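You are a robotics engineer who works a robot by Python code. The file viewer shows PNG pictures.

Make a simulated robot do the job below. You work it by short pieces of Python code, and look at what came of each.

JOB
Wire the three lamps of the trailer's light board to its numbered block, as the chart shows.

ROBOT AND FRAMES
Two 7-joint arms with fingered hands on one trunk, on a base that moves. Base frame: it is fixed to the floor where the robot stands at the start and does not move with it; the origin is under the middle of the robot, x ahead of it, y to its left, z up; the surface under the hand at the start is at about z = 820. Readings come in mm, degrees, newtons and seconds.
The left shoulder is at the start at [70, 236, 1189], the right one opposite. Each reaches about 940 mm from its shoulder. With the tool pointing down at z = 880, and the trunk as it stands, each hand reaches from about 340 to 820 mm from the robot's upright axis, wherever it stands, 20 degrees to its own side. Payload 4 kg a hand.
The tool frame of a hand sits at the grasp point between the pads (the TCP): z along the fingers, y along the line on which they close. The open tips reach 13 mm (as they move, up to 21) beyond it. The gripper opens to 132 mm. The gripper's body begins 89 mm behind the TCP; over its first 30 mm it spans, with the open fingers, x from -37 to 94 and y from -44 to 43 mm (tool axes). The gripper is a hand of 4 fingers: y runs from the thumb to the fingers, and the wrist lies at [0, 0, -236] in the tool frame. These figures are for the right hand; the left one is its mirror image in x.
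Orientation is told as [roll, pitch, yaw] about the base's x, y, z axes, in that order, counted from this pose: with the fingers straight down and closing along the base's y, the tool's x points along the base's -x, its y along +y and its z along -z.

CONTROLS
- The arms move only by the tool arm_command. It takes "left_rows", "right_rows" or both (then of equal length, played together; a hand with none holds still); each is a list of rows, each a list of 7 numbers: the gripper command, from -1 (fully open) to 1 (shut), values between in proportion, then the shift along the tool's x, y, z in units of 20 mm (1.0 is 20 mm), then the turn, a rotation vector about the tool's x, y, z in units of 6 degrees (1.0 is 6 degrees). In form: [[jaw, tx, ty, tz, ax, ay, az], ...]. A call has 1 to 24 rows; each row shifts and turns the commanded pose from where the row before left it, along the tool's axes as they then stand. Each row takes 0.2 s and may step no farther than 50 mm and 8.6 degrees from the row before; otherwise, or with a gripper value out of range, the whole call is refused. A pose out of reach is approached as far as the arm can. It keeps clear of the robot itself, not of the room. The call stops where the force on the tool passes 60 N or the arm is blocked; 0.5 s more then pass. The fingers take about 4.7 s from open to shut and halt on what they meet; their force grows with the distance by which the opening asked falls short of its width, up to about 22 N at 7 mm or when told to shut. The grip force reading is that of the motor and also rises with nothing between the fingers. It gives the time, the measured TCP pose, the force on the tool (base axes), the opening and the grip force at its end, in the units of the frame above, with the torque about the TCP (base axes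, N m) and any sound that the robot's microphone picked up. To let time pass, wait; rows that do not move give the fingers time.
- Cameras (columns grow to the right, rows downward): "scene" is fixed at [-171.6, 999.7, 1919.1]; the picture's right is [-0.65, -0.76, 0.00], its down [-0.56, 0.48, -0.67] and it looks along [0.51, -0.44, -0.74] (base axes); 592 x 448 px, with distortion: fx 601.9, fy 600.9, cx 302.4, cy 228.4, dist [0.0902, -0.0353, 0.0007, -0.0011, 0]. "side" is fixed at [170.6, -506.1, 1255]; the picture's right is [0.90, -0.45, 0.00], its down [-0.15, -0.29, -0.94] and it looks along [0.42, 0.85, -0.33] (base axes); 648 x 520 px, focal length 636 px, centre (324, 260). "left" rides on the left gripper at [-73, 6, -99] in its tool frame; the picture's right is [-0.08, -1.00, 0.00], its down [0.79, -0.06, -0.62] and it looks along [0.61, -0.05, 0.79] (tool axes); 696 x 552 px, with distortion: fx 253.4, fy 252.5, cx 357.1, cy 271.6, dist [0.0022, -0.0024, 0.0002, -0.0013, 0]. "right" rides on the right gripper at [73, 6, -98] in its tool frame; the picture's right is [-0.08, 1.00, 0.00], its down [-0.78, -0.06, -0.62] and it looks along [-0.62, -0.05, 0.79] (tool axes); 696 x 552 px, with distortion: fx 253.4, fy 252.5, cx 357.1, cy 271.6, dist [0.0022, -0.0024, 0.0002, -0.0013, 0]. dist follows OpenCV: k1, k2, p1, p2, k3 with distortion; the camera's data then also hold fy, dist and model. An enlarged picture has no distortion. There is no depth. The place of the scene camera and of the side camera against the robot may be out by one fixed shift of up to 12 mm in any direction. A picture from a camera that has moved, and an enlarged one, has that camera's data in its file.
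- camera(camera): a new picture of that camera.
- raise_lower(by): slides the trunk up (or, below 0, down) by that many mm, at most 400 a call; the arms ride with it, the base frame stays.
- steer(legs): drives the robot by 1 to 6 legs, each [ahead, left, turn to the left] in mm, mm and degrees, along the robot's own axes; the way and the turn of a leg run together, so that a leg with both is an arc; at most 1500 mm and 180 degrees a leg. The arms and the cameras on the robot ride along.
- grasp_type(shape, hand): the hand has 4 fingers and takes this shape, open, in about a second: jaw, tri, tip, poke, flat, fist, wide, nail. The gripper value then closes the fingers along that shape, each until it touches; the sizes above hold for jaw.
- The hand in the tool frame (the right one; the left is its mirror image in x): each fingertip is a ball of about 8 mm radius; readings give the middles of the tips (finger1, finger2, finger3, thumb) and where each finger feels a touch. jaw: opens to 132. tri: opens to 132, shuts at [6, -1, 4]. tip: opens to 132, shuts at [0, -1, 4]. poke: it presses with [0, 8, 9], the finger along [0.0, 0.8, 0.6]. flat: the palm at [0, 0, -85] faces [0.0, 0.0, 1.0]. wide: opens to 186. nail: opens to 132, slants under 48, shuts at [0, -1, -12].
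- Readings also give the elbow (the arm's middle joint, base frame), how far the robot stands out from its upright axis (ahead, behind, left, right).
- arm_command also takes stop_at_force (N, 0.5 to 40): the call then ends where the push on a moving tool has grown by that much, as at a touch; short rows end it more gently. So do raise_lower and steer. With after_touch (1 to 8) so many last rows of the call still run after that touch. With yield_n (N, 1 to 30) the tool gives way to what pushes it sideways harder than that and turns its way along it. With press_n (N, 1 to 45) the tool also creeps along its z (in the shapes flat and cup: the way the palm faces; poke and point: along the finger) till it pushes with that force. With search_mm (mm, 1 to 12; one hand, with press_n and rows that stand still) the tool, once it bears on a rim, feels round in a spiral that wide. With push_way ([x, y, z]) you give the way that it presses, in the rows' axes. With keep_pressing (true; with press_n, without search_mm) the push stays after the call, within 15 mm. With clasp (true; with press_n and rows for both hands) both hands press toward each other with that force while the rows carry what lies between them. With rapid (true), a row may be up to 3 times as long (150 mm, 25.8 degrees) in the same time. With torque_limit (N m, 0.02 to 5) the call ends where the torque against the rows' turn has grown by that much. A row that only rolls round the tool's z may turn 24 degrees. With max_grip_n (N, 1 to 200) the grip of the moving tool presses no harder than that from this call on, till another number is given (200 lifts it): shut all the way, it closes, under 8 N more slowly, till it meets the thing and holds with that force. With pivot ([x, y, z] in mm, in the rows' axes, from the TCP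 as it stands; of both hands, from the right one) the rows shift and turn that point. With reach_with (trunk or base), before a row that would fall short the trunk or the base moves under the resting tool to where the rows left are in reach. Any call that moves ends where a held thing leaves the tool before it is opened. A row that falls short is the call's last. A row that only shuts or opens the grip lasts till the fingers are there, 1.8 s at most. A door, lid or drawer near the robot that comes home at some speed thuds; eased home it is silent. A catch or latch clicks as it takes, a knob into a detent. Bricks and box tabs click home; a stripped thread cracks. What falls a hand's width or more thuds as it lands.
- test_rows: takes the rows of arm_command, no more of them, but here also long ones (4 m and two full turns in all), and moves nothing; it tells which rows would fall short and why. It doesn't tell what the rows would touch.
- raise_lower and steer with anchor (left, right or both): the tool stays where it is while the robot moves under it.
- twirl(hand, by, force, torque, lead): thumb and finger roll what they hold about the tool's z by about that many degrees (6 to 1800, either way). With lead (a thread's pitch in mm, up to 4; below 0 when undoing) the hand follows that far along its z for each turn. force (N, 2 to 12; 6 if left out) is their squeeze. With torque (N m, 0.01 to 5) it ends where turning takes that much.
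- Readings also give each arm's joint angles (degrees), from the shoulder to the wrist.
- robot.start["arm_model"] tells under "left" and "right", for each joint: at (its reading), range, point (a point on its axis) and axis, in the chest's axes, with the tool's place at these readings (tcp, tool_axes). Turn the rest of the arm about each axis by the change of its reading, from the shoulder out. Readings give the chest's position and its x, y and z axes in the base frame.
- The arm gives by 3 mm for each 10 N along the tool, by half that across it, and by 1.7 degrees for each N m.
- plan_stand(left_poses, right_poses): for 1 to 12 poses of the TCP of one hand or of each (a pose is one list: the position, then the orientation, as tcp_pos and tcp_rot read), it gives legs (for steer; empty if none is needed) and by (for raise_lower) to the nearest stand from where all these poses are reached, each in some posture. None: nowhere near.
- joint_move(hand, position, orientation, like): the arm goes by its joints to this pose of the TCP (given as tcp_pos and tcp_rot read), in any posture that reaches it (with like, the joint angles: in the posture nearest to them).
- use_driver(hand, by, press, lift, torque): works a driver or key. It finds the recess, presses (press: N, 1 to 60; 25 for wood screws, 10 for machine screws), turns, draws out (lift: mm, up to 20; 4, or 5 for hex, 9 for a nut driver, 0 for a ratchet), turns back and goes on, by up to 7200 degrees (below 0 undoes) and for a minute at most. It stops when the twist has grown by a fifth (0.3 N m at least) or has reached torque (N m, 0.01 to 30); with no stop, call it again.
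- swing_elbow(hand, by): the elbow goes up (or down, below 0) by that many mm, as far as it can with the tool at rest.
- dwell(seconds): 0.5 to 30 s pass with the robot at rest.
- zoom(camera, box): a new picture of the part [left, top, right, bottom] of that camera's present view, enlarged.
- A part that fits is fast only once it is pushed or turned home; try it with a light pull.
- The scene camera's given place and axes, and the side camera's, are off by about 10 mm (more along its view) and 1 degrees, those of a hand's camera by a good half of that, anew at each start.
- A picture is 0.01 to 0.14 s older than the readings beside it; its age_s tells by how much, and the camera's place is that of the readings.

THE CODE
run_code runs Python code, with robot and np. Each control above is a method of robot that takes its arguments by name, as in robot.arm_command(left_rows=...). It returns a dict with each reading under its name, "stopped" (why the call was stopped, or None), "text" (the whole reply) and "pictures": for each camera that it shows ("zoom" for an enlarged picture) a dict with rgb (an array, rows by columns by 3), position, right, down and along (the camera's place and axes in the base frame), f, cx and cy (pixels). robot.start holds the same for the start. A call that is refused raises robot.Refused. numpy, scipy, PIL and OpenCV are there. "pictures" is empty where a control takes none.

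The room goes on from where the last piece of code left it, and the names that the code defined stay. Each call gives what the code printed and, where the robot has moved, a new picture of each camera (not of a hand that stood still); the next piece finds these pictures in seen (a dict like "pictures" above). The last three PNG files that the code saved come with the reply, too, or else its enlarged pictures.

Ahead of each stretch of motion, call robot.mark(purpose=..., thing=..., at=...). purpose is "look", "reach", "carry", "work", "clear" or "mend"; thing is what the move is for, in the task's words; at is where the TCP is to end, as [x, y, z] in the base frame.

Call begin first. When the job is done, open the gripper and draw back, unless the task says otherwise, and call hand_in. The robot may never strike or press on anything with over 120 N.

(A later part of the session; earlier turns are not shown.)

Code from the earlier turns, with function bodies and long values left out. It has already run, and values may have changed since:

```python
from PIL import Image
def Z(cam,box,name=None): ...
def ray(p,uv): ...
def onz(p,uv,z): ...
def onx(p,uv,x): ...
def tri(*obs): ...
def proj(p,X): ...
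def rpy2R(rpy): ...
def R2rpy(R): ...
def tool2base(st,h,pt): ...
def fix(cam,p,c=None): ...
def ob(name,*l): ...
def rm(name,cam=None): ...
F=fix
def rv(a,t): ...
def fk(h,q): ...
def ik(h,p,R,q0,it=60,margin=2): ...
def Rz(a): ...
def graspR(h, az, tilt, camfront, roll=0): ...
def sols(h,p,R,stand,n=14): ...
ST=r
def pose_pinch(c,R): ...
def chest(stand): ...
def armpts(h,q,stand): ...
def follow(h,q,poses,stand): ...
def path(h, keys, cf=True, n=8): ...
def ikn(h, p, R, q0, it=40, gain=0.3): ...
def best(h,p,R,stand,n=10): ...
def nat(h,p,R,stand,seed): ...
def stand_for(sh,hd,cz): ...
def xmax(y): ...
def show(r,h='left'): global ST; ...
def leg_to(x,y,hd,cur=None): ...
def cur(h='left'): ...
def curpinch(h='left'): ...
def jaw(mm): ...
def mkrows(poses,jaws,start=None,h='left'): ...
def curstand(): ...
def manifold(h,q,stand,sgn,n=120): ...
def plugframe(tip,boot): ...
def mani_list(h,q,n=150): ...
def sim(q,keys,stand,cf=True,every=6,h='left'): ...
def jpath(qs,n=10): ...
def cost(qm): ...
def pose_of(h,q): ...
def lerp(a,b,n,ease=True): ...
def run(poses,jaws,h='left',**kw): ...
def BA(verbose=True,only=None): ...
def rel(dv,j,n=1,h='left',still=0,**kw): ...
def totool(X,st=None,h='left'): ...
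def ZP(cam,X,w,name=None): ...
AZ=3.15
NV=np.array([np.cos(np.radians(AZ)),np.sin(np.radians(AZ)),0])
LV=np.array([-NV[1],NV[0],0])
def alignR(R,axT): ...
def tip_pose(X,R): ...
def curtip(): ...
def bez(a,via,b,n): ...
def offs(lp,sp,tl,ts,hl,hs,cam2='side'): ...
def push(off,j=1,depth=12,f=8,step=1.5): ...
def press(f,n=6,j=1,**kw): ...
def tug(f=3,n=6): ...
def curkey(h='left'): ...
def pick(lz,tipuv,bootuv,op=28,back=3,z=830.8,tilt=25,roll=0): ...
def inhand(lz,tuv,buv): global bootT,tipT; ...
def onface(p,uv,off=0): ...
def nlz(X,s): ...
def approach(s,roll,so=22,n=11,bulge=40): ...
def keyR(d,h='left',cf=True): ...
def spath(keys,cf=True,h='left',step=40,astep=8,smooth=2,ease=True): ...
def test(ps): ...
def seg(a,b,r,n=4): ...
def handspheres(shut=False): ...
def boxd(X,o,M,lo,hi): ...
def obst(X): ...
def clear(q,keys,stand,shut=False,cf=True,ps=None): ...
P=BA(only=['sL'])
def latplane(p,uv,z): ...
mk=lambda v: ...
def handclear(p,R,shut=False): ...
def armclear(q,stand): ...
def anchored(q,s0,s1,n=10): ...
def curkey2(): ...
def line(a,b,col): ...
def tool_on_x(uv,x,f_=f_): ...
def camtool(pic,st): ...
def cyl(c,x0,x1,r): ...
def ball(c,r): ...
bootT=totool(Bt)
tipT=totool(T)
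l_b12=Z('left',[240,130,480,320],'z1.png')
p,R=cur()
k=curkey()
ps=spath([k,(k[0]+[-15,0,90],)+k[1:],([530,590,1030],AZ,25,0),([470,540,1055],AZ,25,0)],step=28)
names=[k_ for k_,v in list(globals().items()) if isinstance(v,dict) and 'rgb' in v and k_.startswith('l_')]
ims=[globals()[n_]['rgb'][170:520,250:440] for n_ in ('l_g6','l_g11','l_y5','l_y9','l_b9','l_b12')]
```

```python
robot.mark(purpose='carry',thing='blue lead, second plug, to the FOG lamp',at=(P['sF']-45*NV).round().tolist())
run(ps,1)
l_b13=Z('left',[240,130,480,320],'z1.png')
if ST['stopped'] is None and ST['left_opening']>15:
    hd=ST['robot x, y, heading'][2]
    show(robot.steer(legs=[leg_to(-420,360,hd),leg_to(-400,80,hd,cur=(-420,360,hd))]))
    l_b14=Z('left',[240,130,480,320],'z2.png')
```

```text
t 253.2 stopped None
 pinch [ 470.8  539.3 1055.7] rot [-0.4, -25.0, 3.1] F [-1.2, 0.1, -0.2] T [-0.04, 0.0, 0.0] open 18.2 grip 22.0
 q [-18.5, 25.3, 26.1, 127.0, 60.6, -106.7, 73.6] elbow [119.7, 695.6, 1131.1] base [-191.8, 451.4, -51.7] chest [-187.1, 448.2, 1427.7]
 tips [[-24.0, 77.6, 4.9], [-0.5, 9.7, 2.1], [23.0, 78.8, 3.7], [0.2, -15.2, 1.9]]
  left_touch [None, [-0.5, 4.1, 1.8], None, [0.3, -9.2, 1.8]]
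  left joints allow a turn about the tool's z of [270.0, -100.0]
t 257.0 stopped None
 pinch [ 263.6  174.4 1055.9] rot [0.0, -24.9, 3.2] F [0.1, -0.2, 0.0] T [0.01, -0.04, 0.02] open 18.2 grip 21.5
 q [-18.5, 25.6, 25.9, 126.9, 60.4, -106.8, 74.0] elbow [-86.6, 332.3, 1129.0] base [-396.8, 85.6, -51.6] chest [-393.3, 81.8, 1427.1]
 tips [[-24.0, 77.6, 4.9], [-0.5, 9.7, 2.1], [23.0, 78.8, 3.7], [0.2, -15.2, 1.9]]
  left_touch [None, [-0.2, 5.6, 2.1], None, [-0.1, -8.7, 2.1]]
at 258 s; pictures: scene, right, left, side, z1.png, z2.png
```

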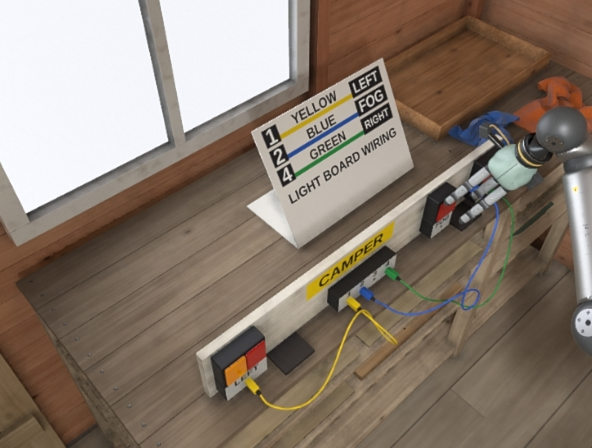

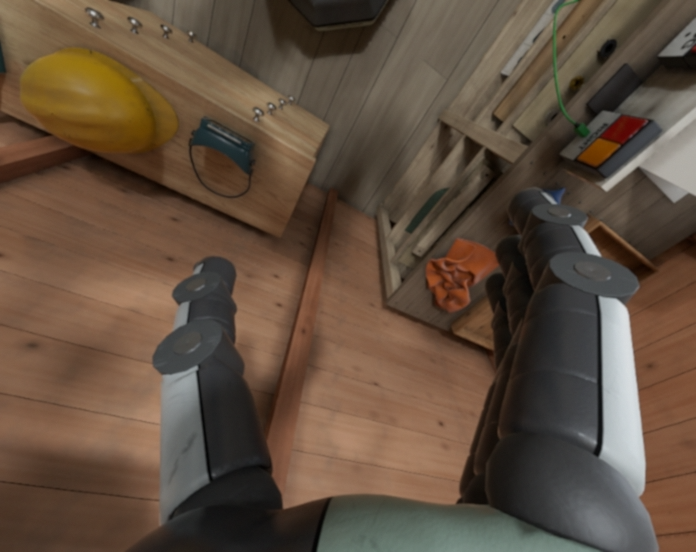

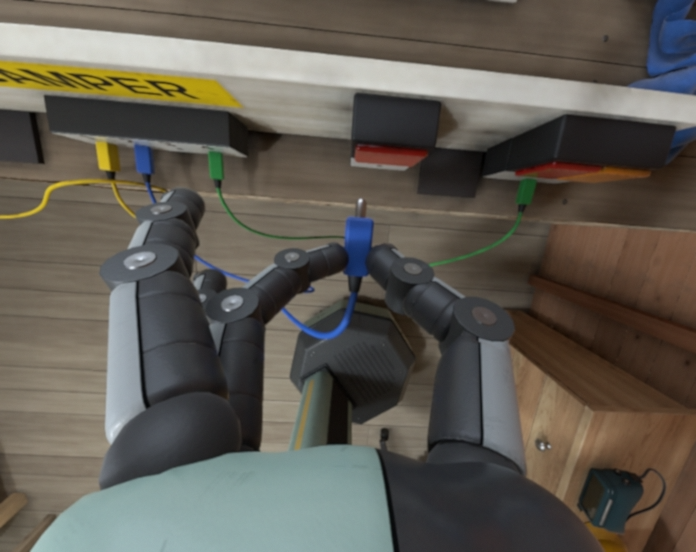

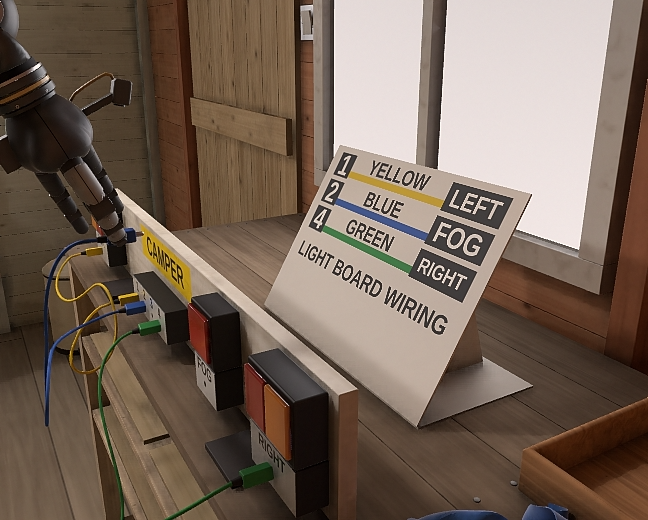

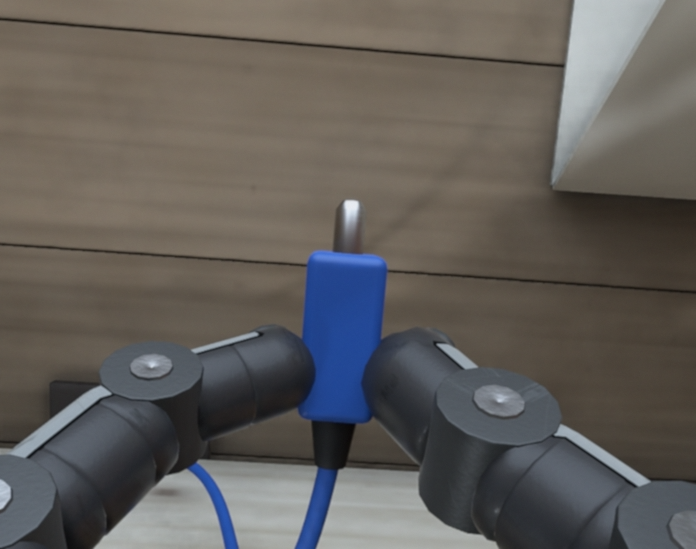

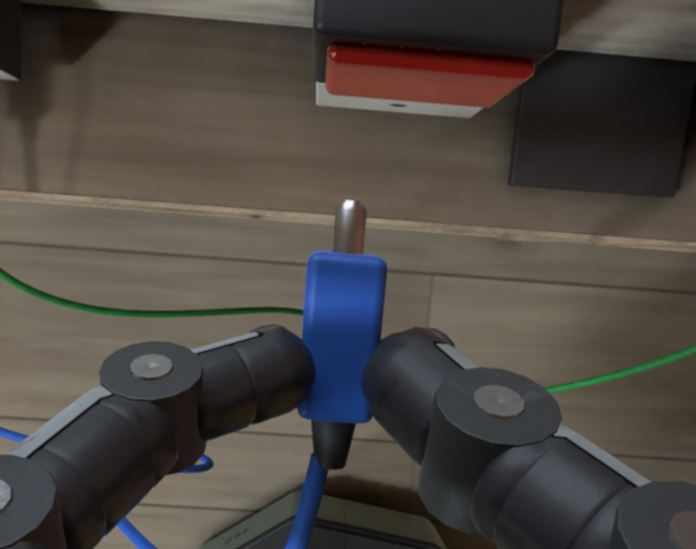

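```python
approach('sF',-8,so=22)
l_i1=Z('left',[270,120,450,263],'z1.png')
sd_i1=ZP('side',P['sF']-30*NV,100,'z2.png')
```

```text
[ 24. -15.  75. 101.  30. -68.  37.] 0.12250502512067504
every row is in reach
t 263.2 stopped None
 pinch [291.1 154.6 869.3] rot [-9.2, -25.1, 7.9] F [-0.3, 0.0, -0.4] T [0.01, 0.05, -0.03] open 18.2 grip 21.7
 q [3.0, -9.4, 61.1, 102.2, -10.5, -70.5, 95.2] elbow [-170.8, 134.1, 1082.5] base [-396.8, 85.7, -51.5] chest [-393.0, 82.6, 1427.6]
 tips [[-24.0, 77.6, 4.9], [-0.5, 9.7, 2.1], [22.6, 77.7, 4.0], [0.2, -15.2, 1.9]]
  left_touch [None, [0.3, 5.5, 2.4], None, [-0.2, -8.4, 1.6]]
  left joints allow a turn about the tool's z of [360.0, -30.0]
tip rel [-23.    1.   -0.9]
at 263 s; pictures: scene, left, side, z1.png, z2.png
```

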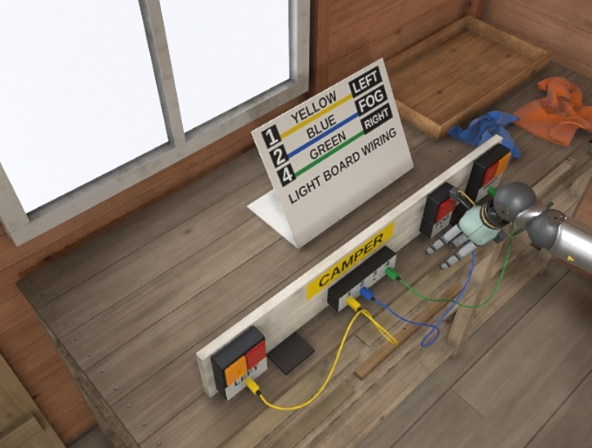

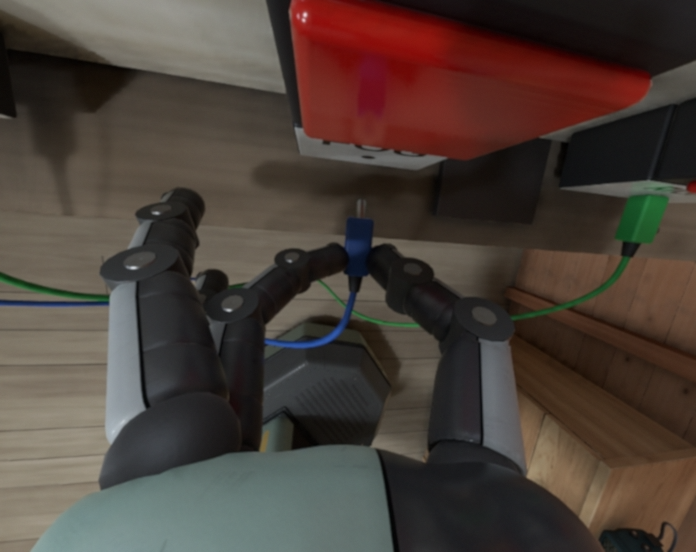

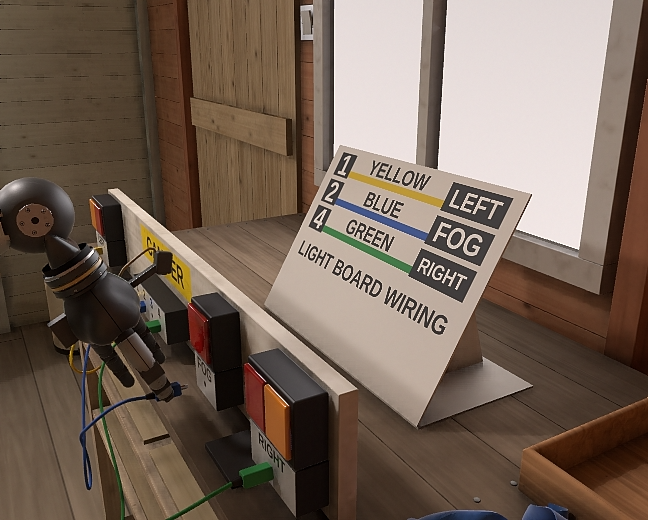

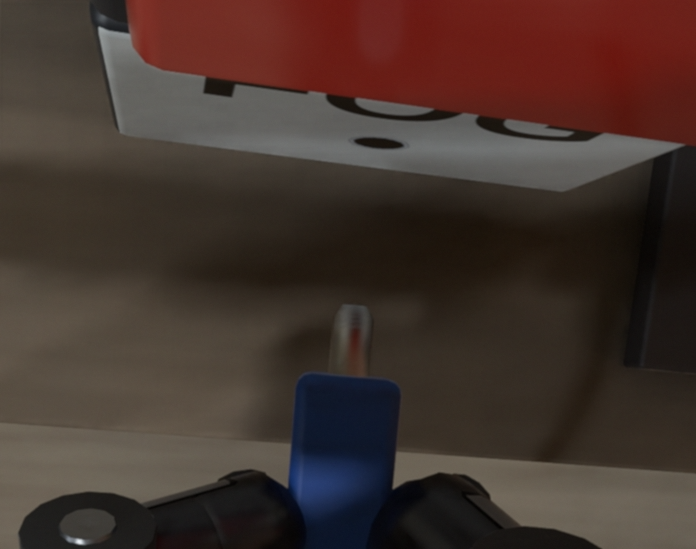

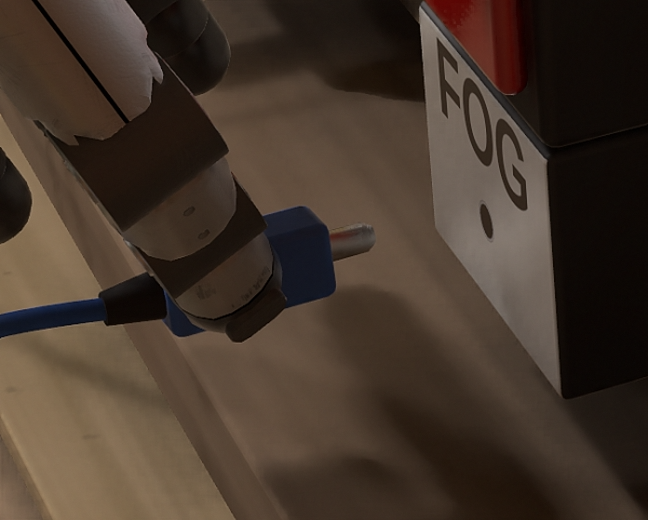

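```python
T,H=offs(l_i1,sd_i1,(354,305),(373,235),(379,143),(487,221))
l_i2=Z('left',[240,130,480,320],'z1.png')
B,e=tri((F('left',l_i2),(330,468)),(F('side',sd_i1),(103,308)))
d=T-B;print(B,e,np.linalg.norm(d),'yaw',np.degrees(np.arctan2(d@LV,d@NV)),'pitch',np.degrees(np.arcsin(d[2]/np.linalg.norm(d))))
fs=F('side',sd_i1);print(proj(fs,T),proj(fs,T-51*NV),proj(fs,H),proj(fs,H-20*NV))
fl=F('left',l_i1);print(proj(fl,T),proj(fl,T-20*NV),proj(fl,H),proj(fl,H-20*NV))
```

```text
tip [321.  154.1 868.2] [0.7, 0.7] hole [341.9 153.4 865.9] [0.7, 0.7] offset n,l,z [20.83 -1.85 -2.3 ] tipT [-26.276  -2.829  18.632]
[271.7 151.2 868.5] [0.9, 0.9] 49.38613165656935 yaw 0.21646066342980724 pitch -0.3480499280124279
[369.354 236.166] [ 88.677 310.916] [483.138 222.437] [377.955 250.657]
[356.09  299.411] [342.958 449.709] [380.926 137.112] [366.754 295.213]
at 263 s; pictures: z1.png
```

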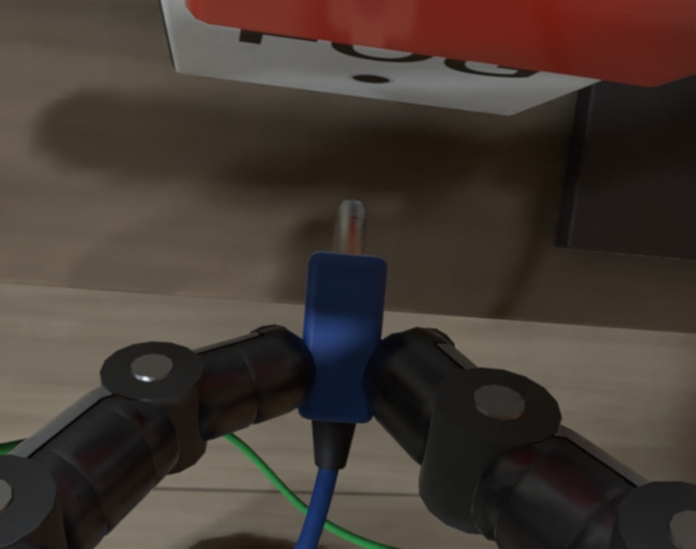

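```python
tipT=totool(T)
rel(H-T-3*NV,1,4,still=1)
o=H-curtip();print('off',np.round([o@NV,o@LV,o[2]],2))
l_i3=Z('left',[270,120,450,263],'z1.png')
sd_i3=ZP('side',P['sF']-12*NV,70,'z2.png')
```

```text
t 264.5 stopped None
 pinch [311.1 152.8 868.5] rot [-9.2, -25.1, 7.9] F [-0.1, -0.8, -0.3] T [0.0, 0.01, -0.01] open 18.2 grip 22.6
 q [4.3, -6.7, 60.3, 99.0, -9.4, -70.3, 95.2] elbow [-156.7, 135.7, 1082.1] base [-396.8, 85.7, -51.5] chest [-392.8, 82.6, 1427.6]
 tips [[-24.0, 77.6, 4.9], [-0.5, 9.7, 2.1], [22.6, 77.7, 4.0], [0.2, -15.2, 1.9]]
  left_touch [None, [0.5, 5.2, 1.9], None, [-0.1, -9.0, 1.5]]
  left joints allow a turn about the tool's z of [360.0, -230.0]
off [ 0.96  1.05 -1.5 ]
at 265 s; pictures: scene, left, side, z1.png, z2.png
```

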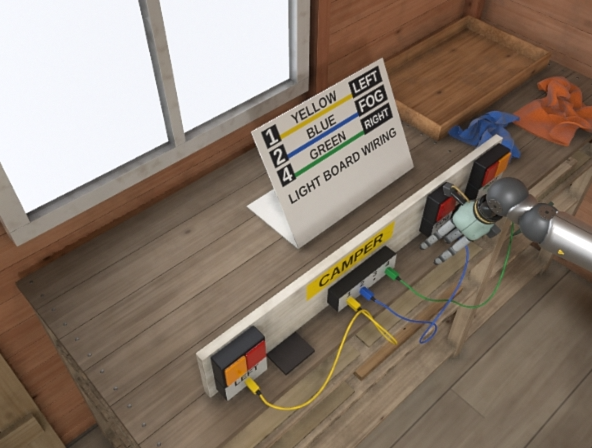

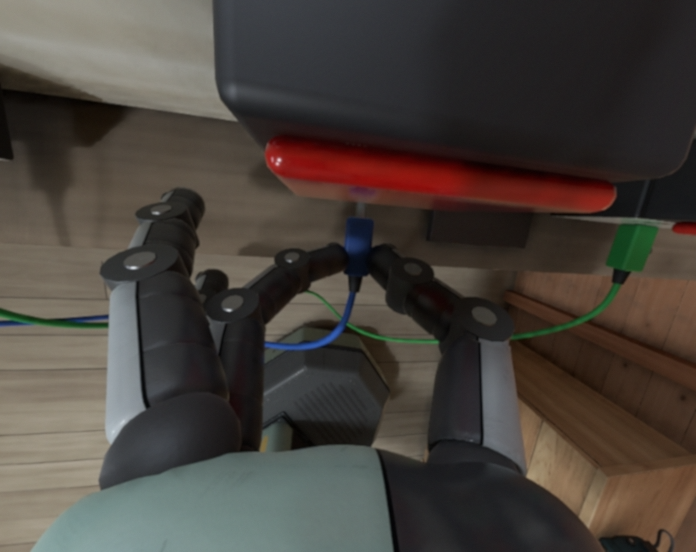

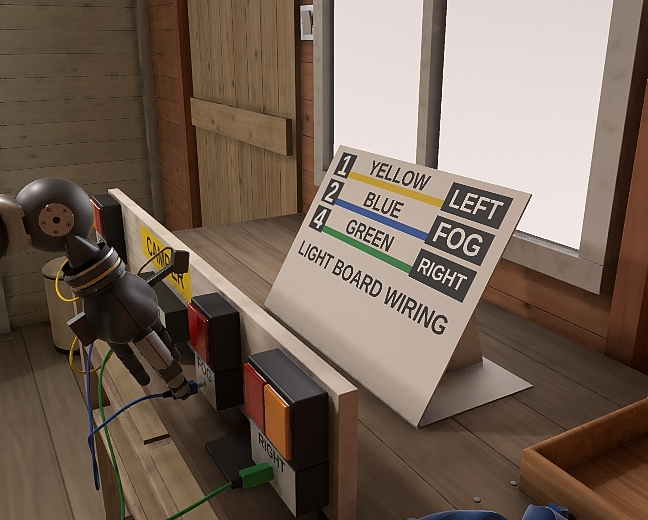

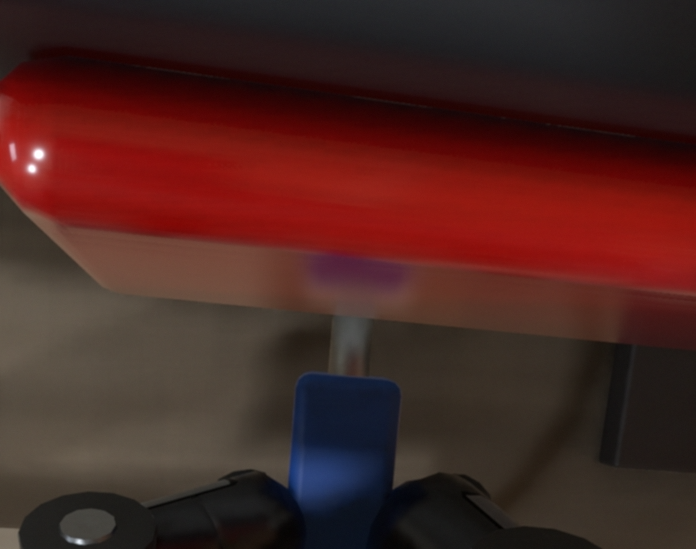

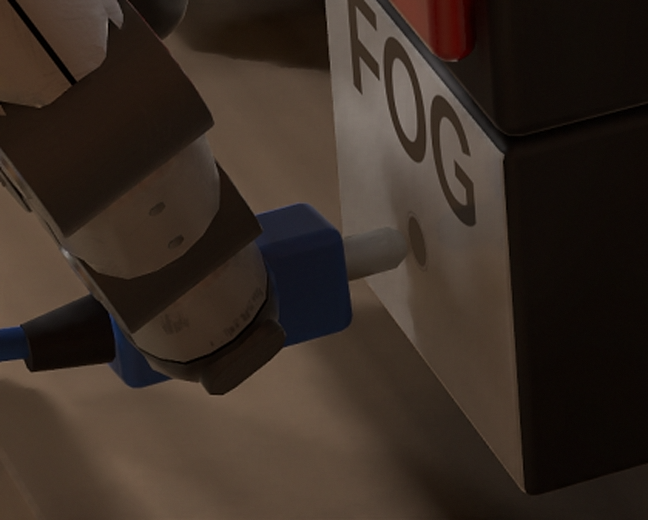

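```python
robot.mark(purpose='work',thing='blue plug into the FOG socket',at=(cur()[0]+13*NV).round().tolist())
push(1.5*NV+0.3*LV+np.array([0,0,-0.2]),depth=7,f=8)
o=curtip()-H;print('depth',np.round([o@NV,o@LV,o[2]],2))
sd_i4=ZP('side',P['sF']-12*NV,70,'z2.png')
```

```text
t 266.3 stopped None
 pinch [317.5 154.7 868. ] rot [-9.0, -24.8, 7.8] F [-6.3, -1.3, 0.3] T [0.0, 0.02, -0.03] open 18.2 grip 22.0
 q [5.1, -5.4, 60.6, 97.3, -9.4, -70.6, 94.9] elbow [-145.2, 139.8, 1085.8] base [-396.9, 85.7, -51.6] chest [-394.1, 84.9, 1428.3]
 tips [[-24.0, 77.6, 4.9], [-0.5, 9.7, 2.1], [22.6, 77.7, 4.0], [0.2, -15.2, 1.9]]
  left_touch [None, [-0.6, 5.4, 2.5], None, [0.1, -9.0, 2.7]]
  left joints allow a turn about the tool's z of [360.0, -230.0]
depth [5.51 0.5  0.82]
at 266 s; pictures: scene, left, side, z2.png
```

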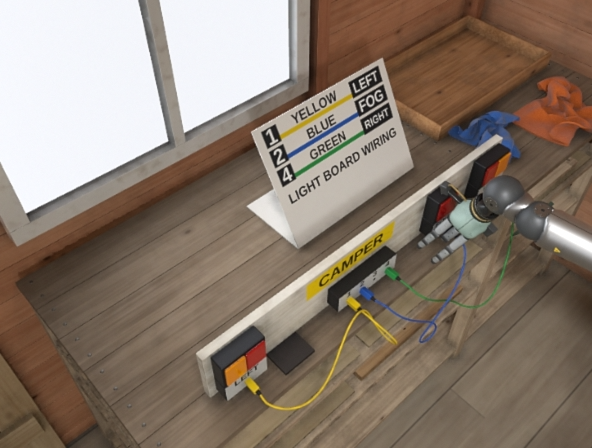

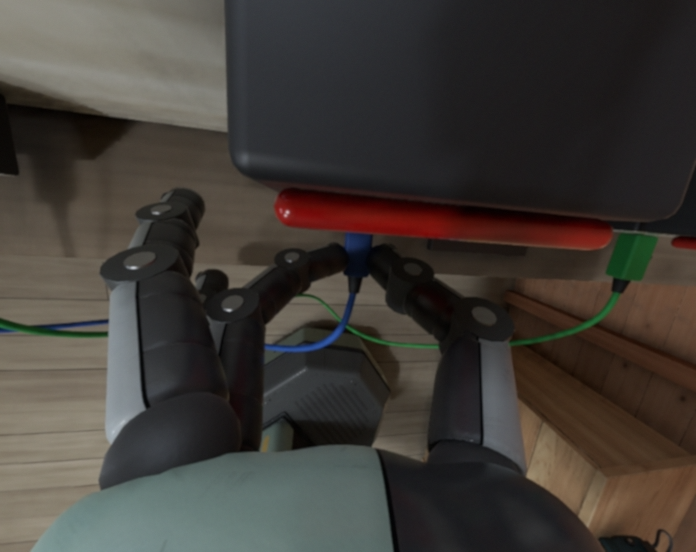

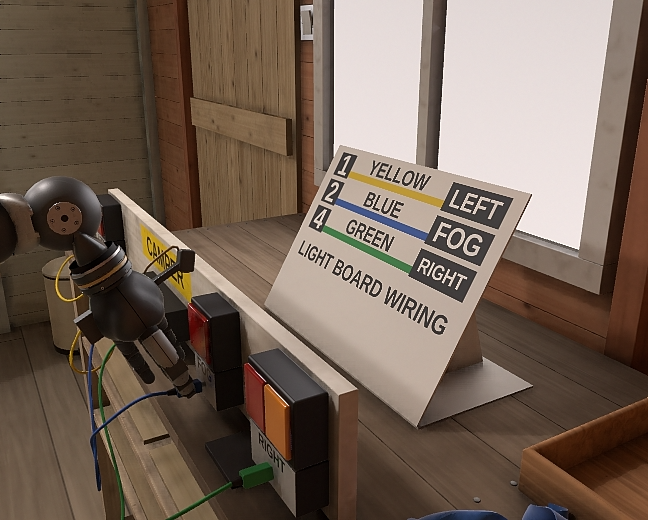

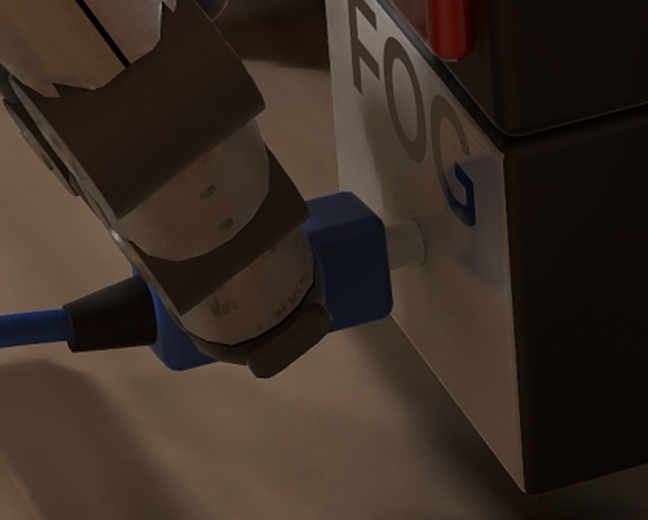

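```python
r=press(16,8)
o=curtip()-H;print('depth',np.round([o@NV,o@LV,o[2]],2))
sd_i5=ZP('side',P['sF']-12*NV,70,'z2.png')
```

```text
t 268.1 stopped None
 pinch [323.7 153.1 868.2] rot [-9.0, -24.5, 7.7] F [-13.0, -0.6, 0.9] T [0.01, 0.03, -0.05] open 17.6 grip 22.4
 q [5.8, -4.2, 60.4, 95.8, -9.1, -70.7, 94.8] elbow [-139.2, 138.8, 1082.2] base [-396.9, 85.7, -51.5] chest [-396.5, 83.0, 1428.5]
 tips [[-24.0, 77.6, 4.9], [-0.5, 9.7, 2.1], [22.6, 77.7, 4.0], [0.6, -16.1, 2.6]]
  left_mean force [-10.45, -0.66, 1.65]
  left_touch [None, [0.2, 5.1, 1.6], None, [-0.1, -9.2, 2.4]]
  right_mean force [0.01, -0.1, 0.21]
  left joints allow a turn about the tool's z of [360.0, -230.0]
  heard snap
['clock: 268.1', "left joints allow a turn about the tool's z of: [360.0, -230.0]", 'heard: snap']
depth [11.58 -1.49  0.85]
at 268 s; pictures: scene, left, side, z2.png
```

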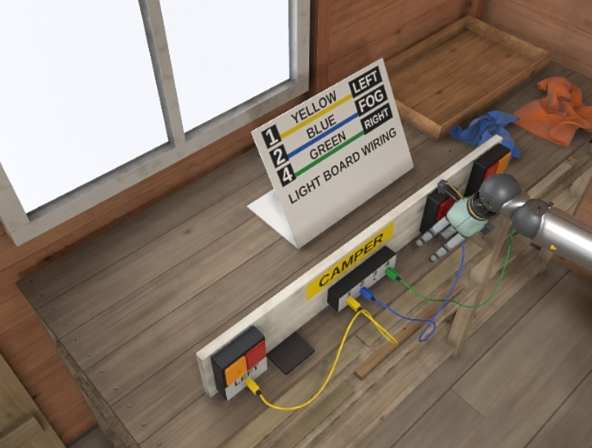

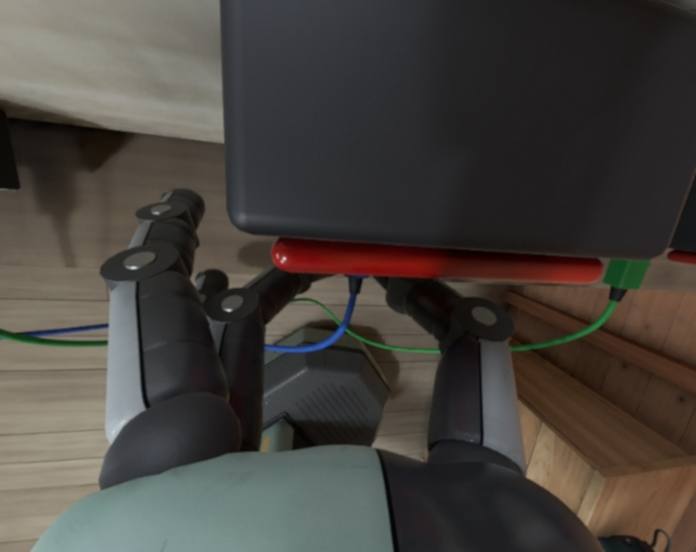

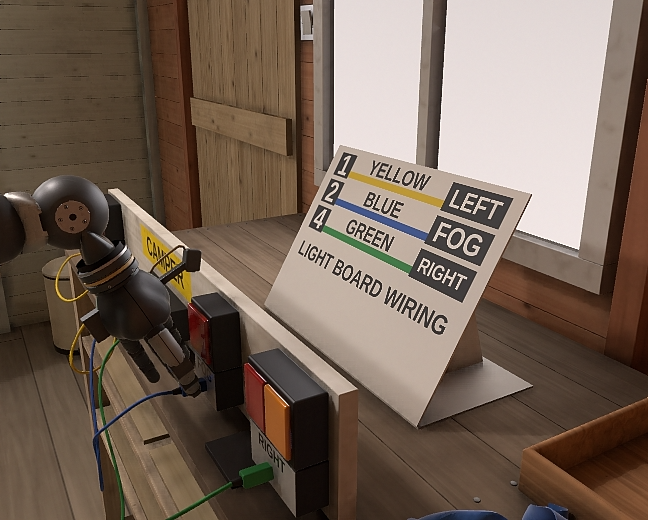

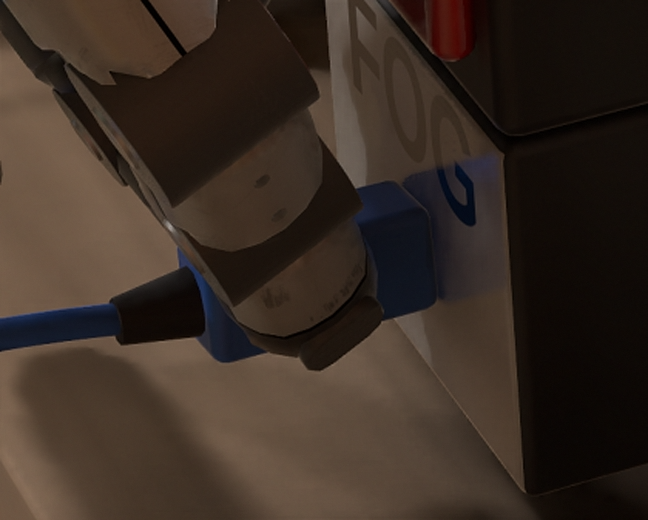

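```python
tug(1.5,5)
o=curtip()-H;print('depth',np.round([o@NV,o@LV,o[2]],2))
sd_i6=ZP('side',P['sF']-12*NV,70,'z2.png')
```

```text
t 269.5 stopped None
 pinch [320.7 155.3 867.8] rot [-9.0, -25.0, 7.8] F [4.7, -0.3, -1.5] T [0.0, -0.04, -0.02] open 17.0 grip 22.3
 q [5.3, -5.3, 60.5, 97.1, -9.1, -70.2, 94.6] elbow [-143.5, 137.4, 1081.2] base [-396.8, 85.7, -51.5] chest [-392.9, 84.3, 1428.3]
 tips [[-24.0, 77.6, 4.9], [-0.5, 9.7, 2.1], [22.6, 77.7, 4.0], [0.6, -16.1, 2.6]]
  left_mean force [0.8, 0.06, -0.24]
  left_touch [None, [-0.3, 4.8, 1.9], None, [-0.3, -9.7, 2.3]]
  right_mean force [0.06, -0.08, -0.24]
  left joints allow a turn about the tool's z of [360.0, -230.0]
depth [8.75 0.93 0.73]
at 270 s; pictures: scene, side, z2.png
```

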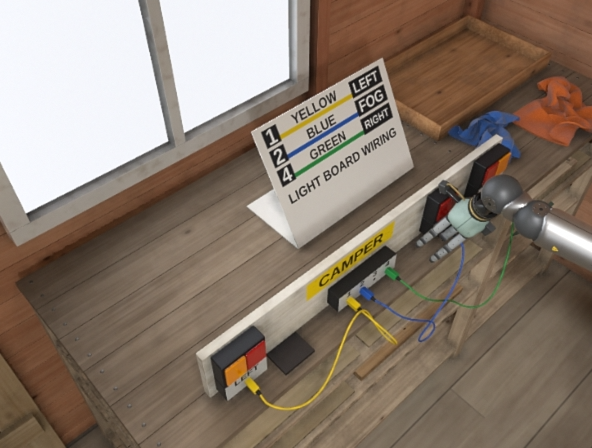

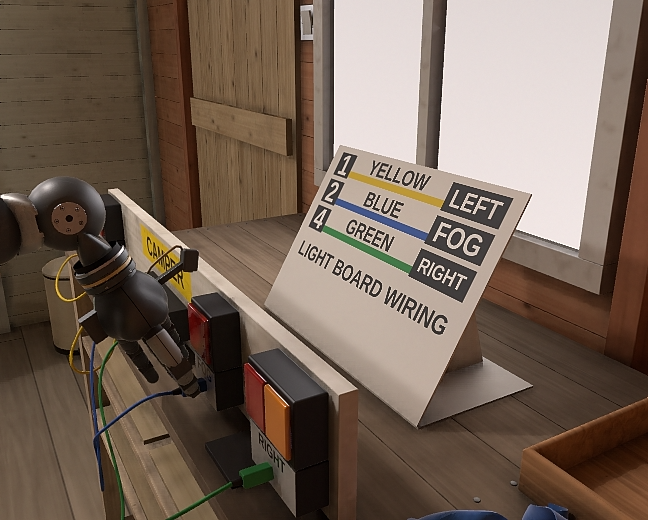

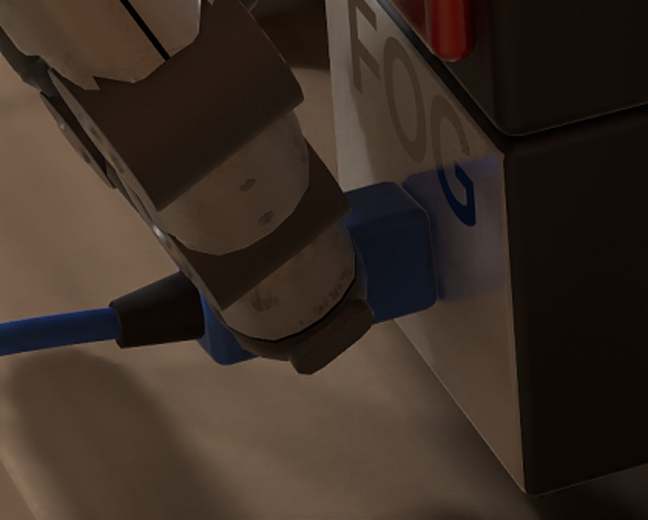

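```python
k=curkey();p,R=cur()
ps=spath([k,(k[0]-R[:,2]*50-10*NV,)+k[1:],([215,150,1030],AZ,25,0)],step=26)
if test(ps):
    robot.mark(purpose='clear',thing='blue plug in the FOG socket',at=ps[-1][0].round().tolist())
    show(robot.arm_command(left_rows=[[jaw(26),0,0,0,0,0,0]]))
    if ST['left_opening']>21 and all(t is None for t in (ST.get('left_touch') or [None])):
        n=len(ps)
        rows=mkrows(ps,jaw(26))
        for i,r_ in enumerate(rows):
            if i>=3: r_[0]=-1
        show(robot.arm_command(left_rows=rows))
sd_i7=ZP('side',P['sF']-12*NV,70,'z2.png')
```

```text
every row is in reach
t 271.9 stopped None
 pinch [321.1 155.4 867.7] rot [-9.0, -24.8, 7.7] F [-0.3, -0.3, 0.2] T [0.05, -0.02, -0.03] open 24.5 grip 0.1
 q [5.4, -5.0, 60.5, 96.8, -9.0, -70.4, 94.6] elbow [-142.2, 136.3, 1083.2] base [-396.8, 85.7, -51.5] chest [-393.5, 84.0, 1428.3]
 tips [[-23.9, 97.3, -6.2], [-0.2, 18.5, 4.6], [22.4, 96.6, -6.5], [-0.1, -22.5, 2.4]]
  left_mean force [0.37, 0.38, 0.49]
  right_mean force [-0.01, 0.01, -0.23]
  left joints allow a turn about the tool's z of [360.0, -230.0]
t 274.1 stopped None
 pinch [ 214.9  149.5 1028.9] rot [-0.2, -25.0, 3.3] F [-0.7, -0.3, -0.3] T [-0.03, 0.0, 0.0] open 116.9 grip 0.1
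 q [-10.2, -5.8, 45.0, 134.0, -7.0, -98.0, 107.1] elbow [-202.9, 200.1, 1079.9] base [-396.9, 85.7, -51.5] chest [-394.5, 83.6, 1428.6]
 tips [[-22.7, 102.5, -11.9], [-0.1, 71.1, 5.2], [23.3, 102.7, -12.1], [-0.3, -69.3, 3.4]]
  left joints allow a turn about the tool's z of [110.0, -70.0]
at 274 s; pictures: scene, left, side, z2.png
```

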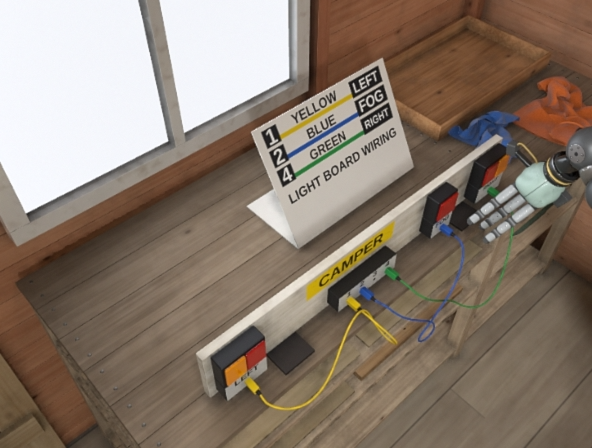

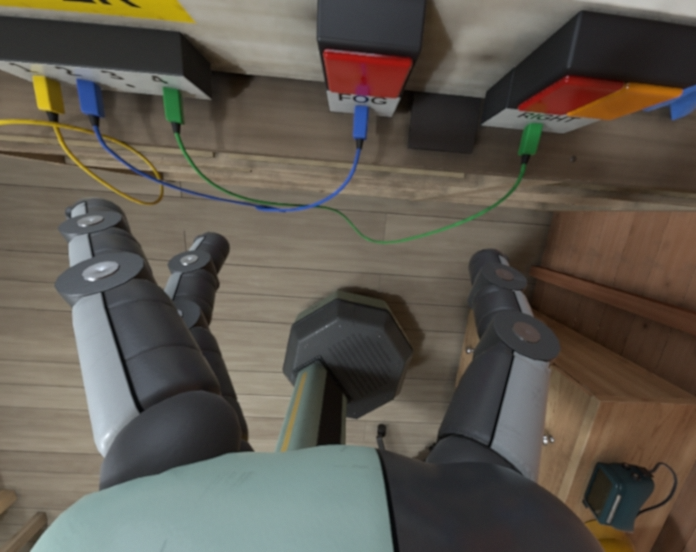

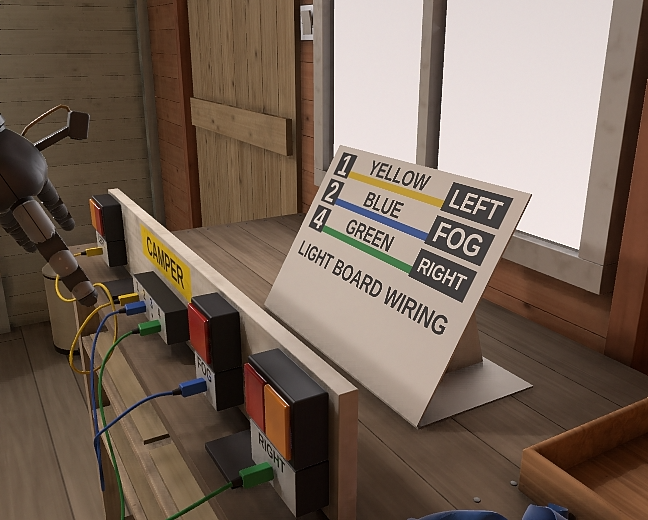

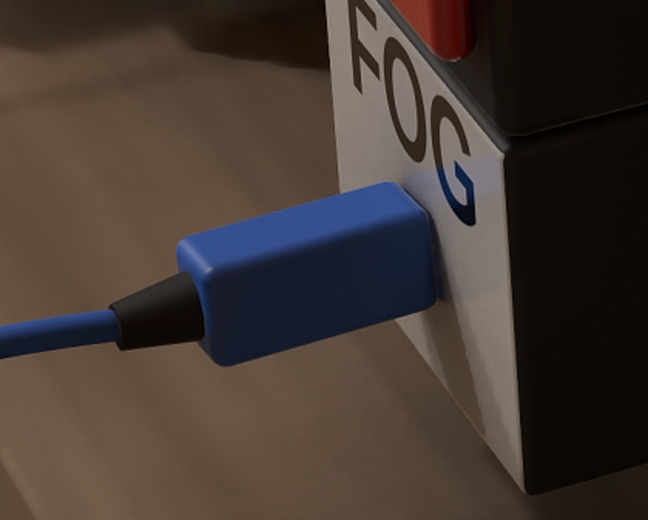

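```python
a=Z('side',[105,280,185,344])['rgb'];b=Z('side',[225,440,305,504])['rgb'];c=Z('side',[65,225,125,273])['rgb']
Image.fromarray(np.hstack([a,b,c])).save('z1.png')
a=Z('scene',[315,240,425,323])['rgb'];b=Z('scene',[195,325,305,408])['rgb']
Image.fromarray(np.hstack([a,b])).save('z2.png')
Z('left',[0,20,230,202],'z3.png');print(ST['left_opening'],ST['right_opening'])
```

```text
116.9 132.1
at 274 s; pictures: z1.png, z2.png, z3.png
```

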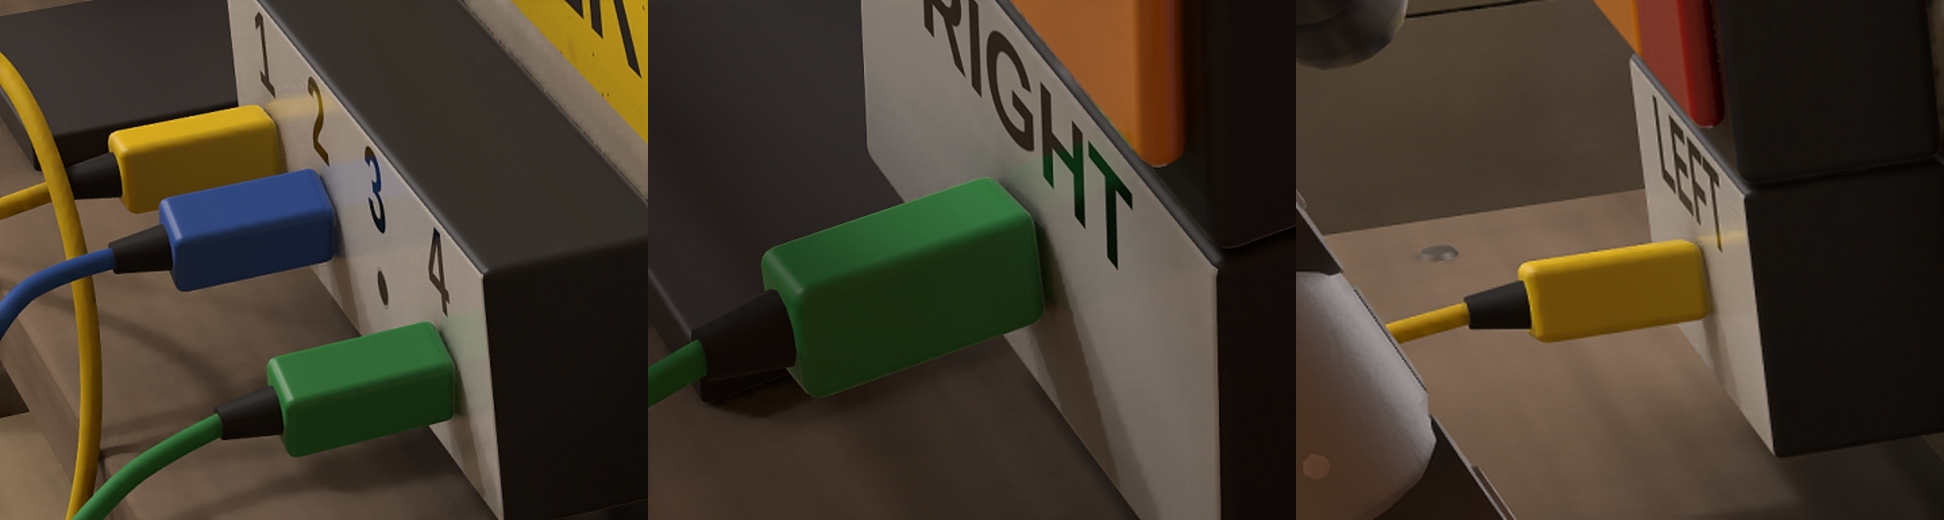

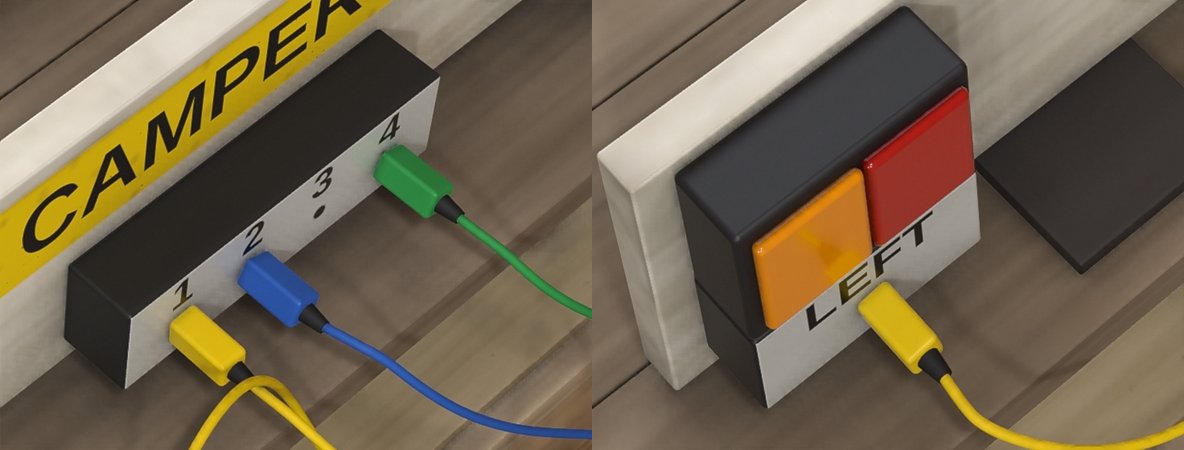

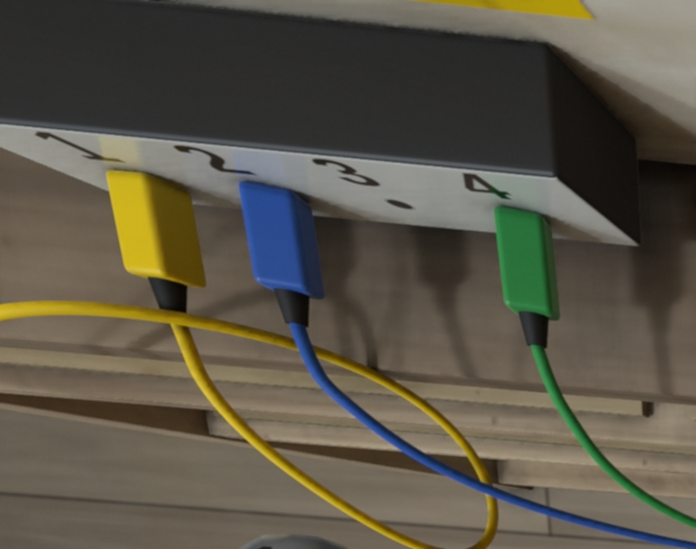

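Request:
hand_in()

```text
Handed in.
```

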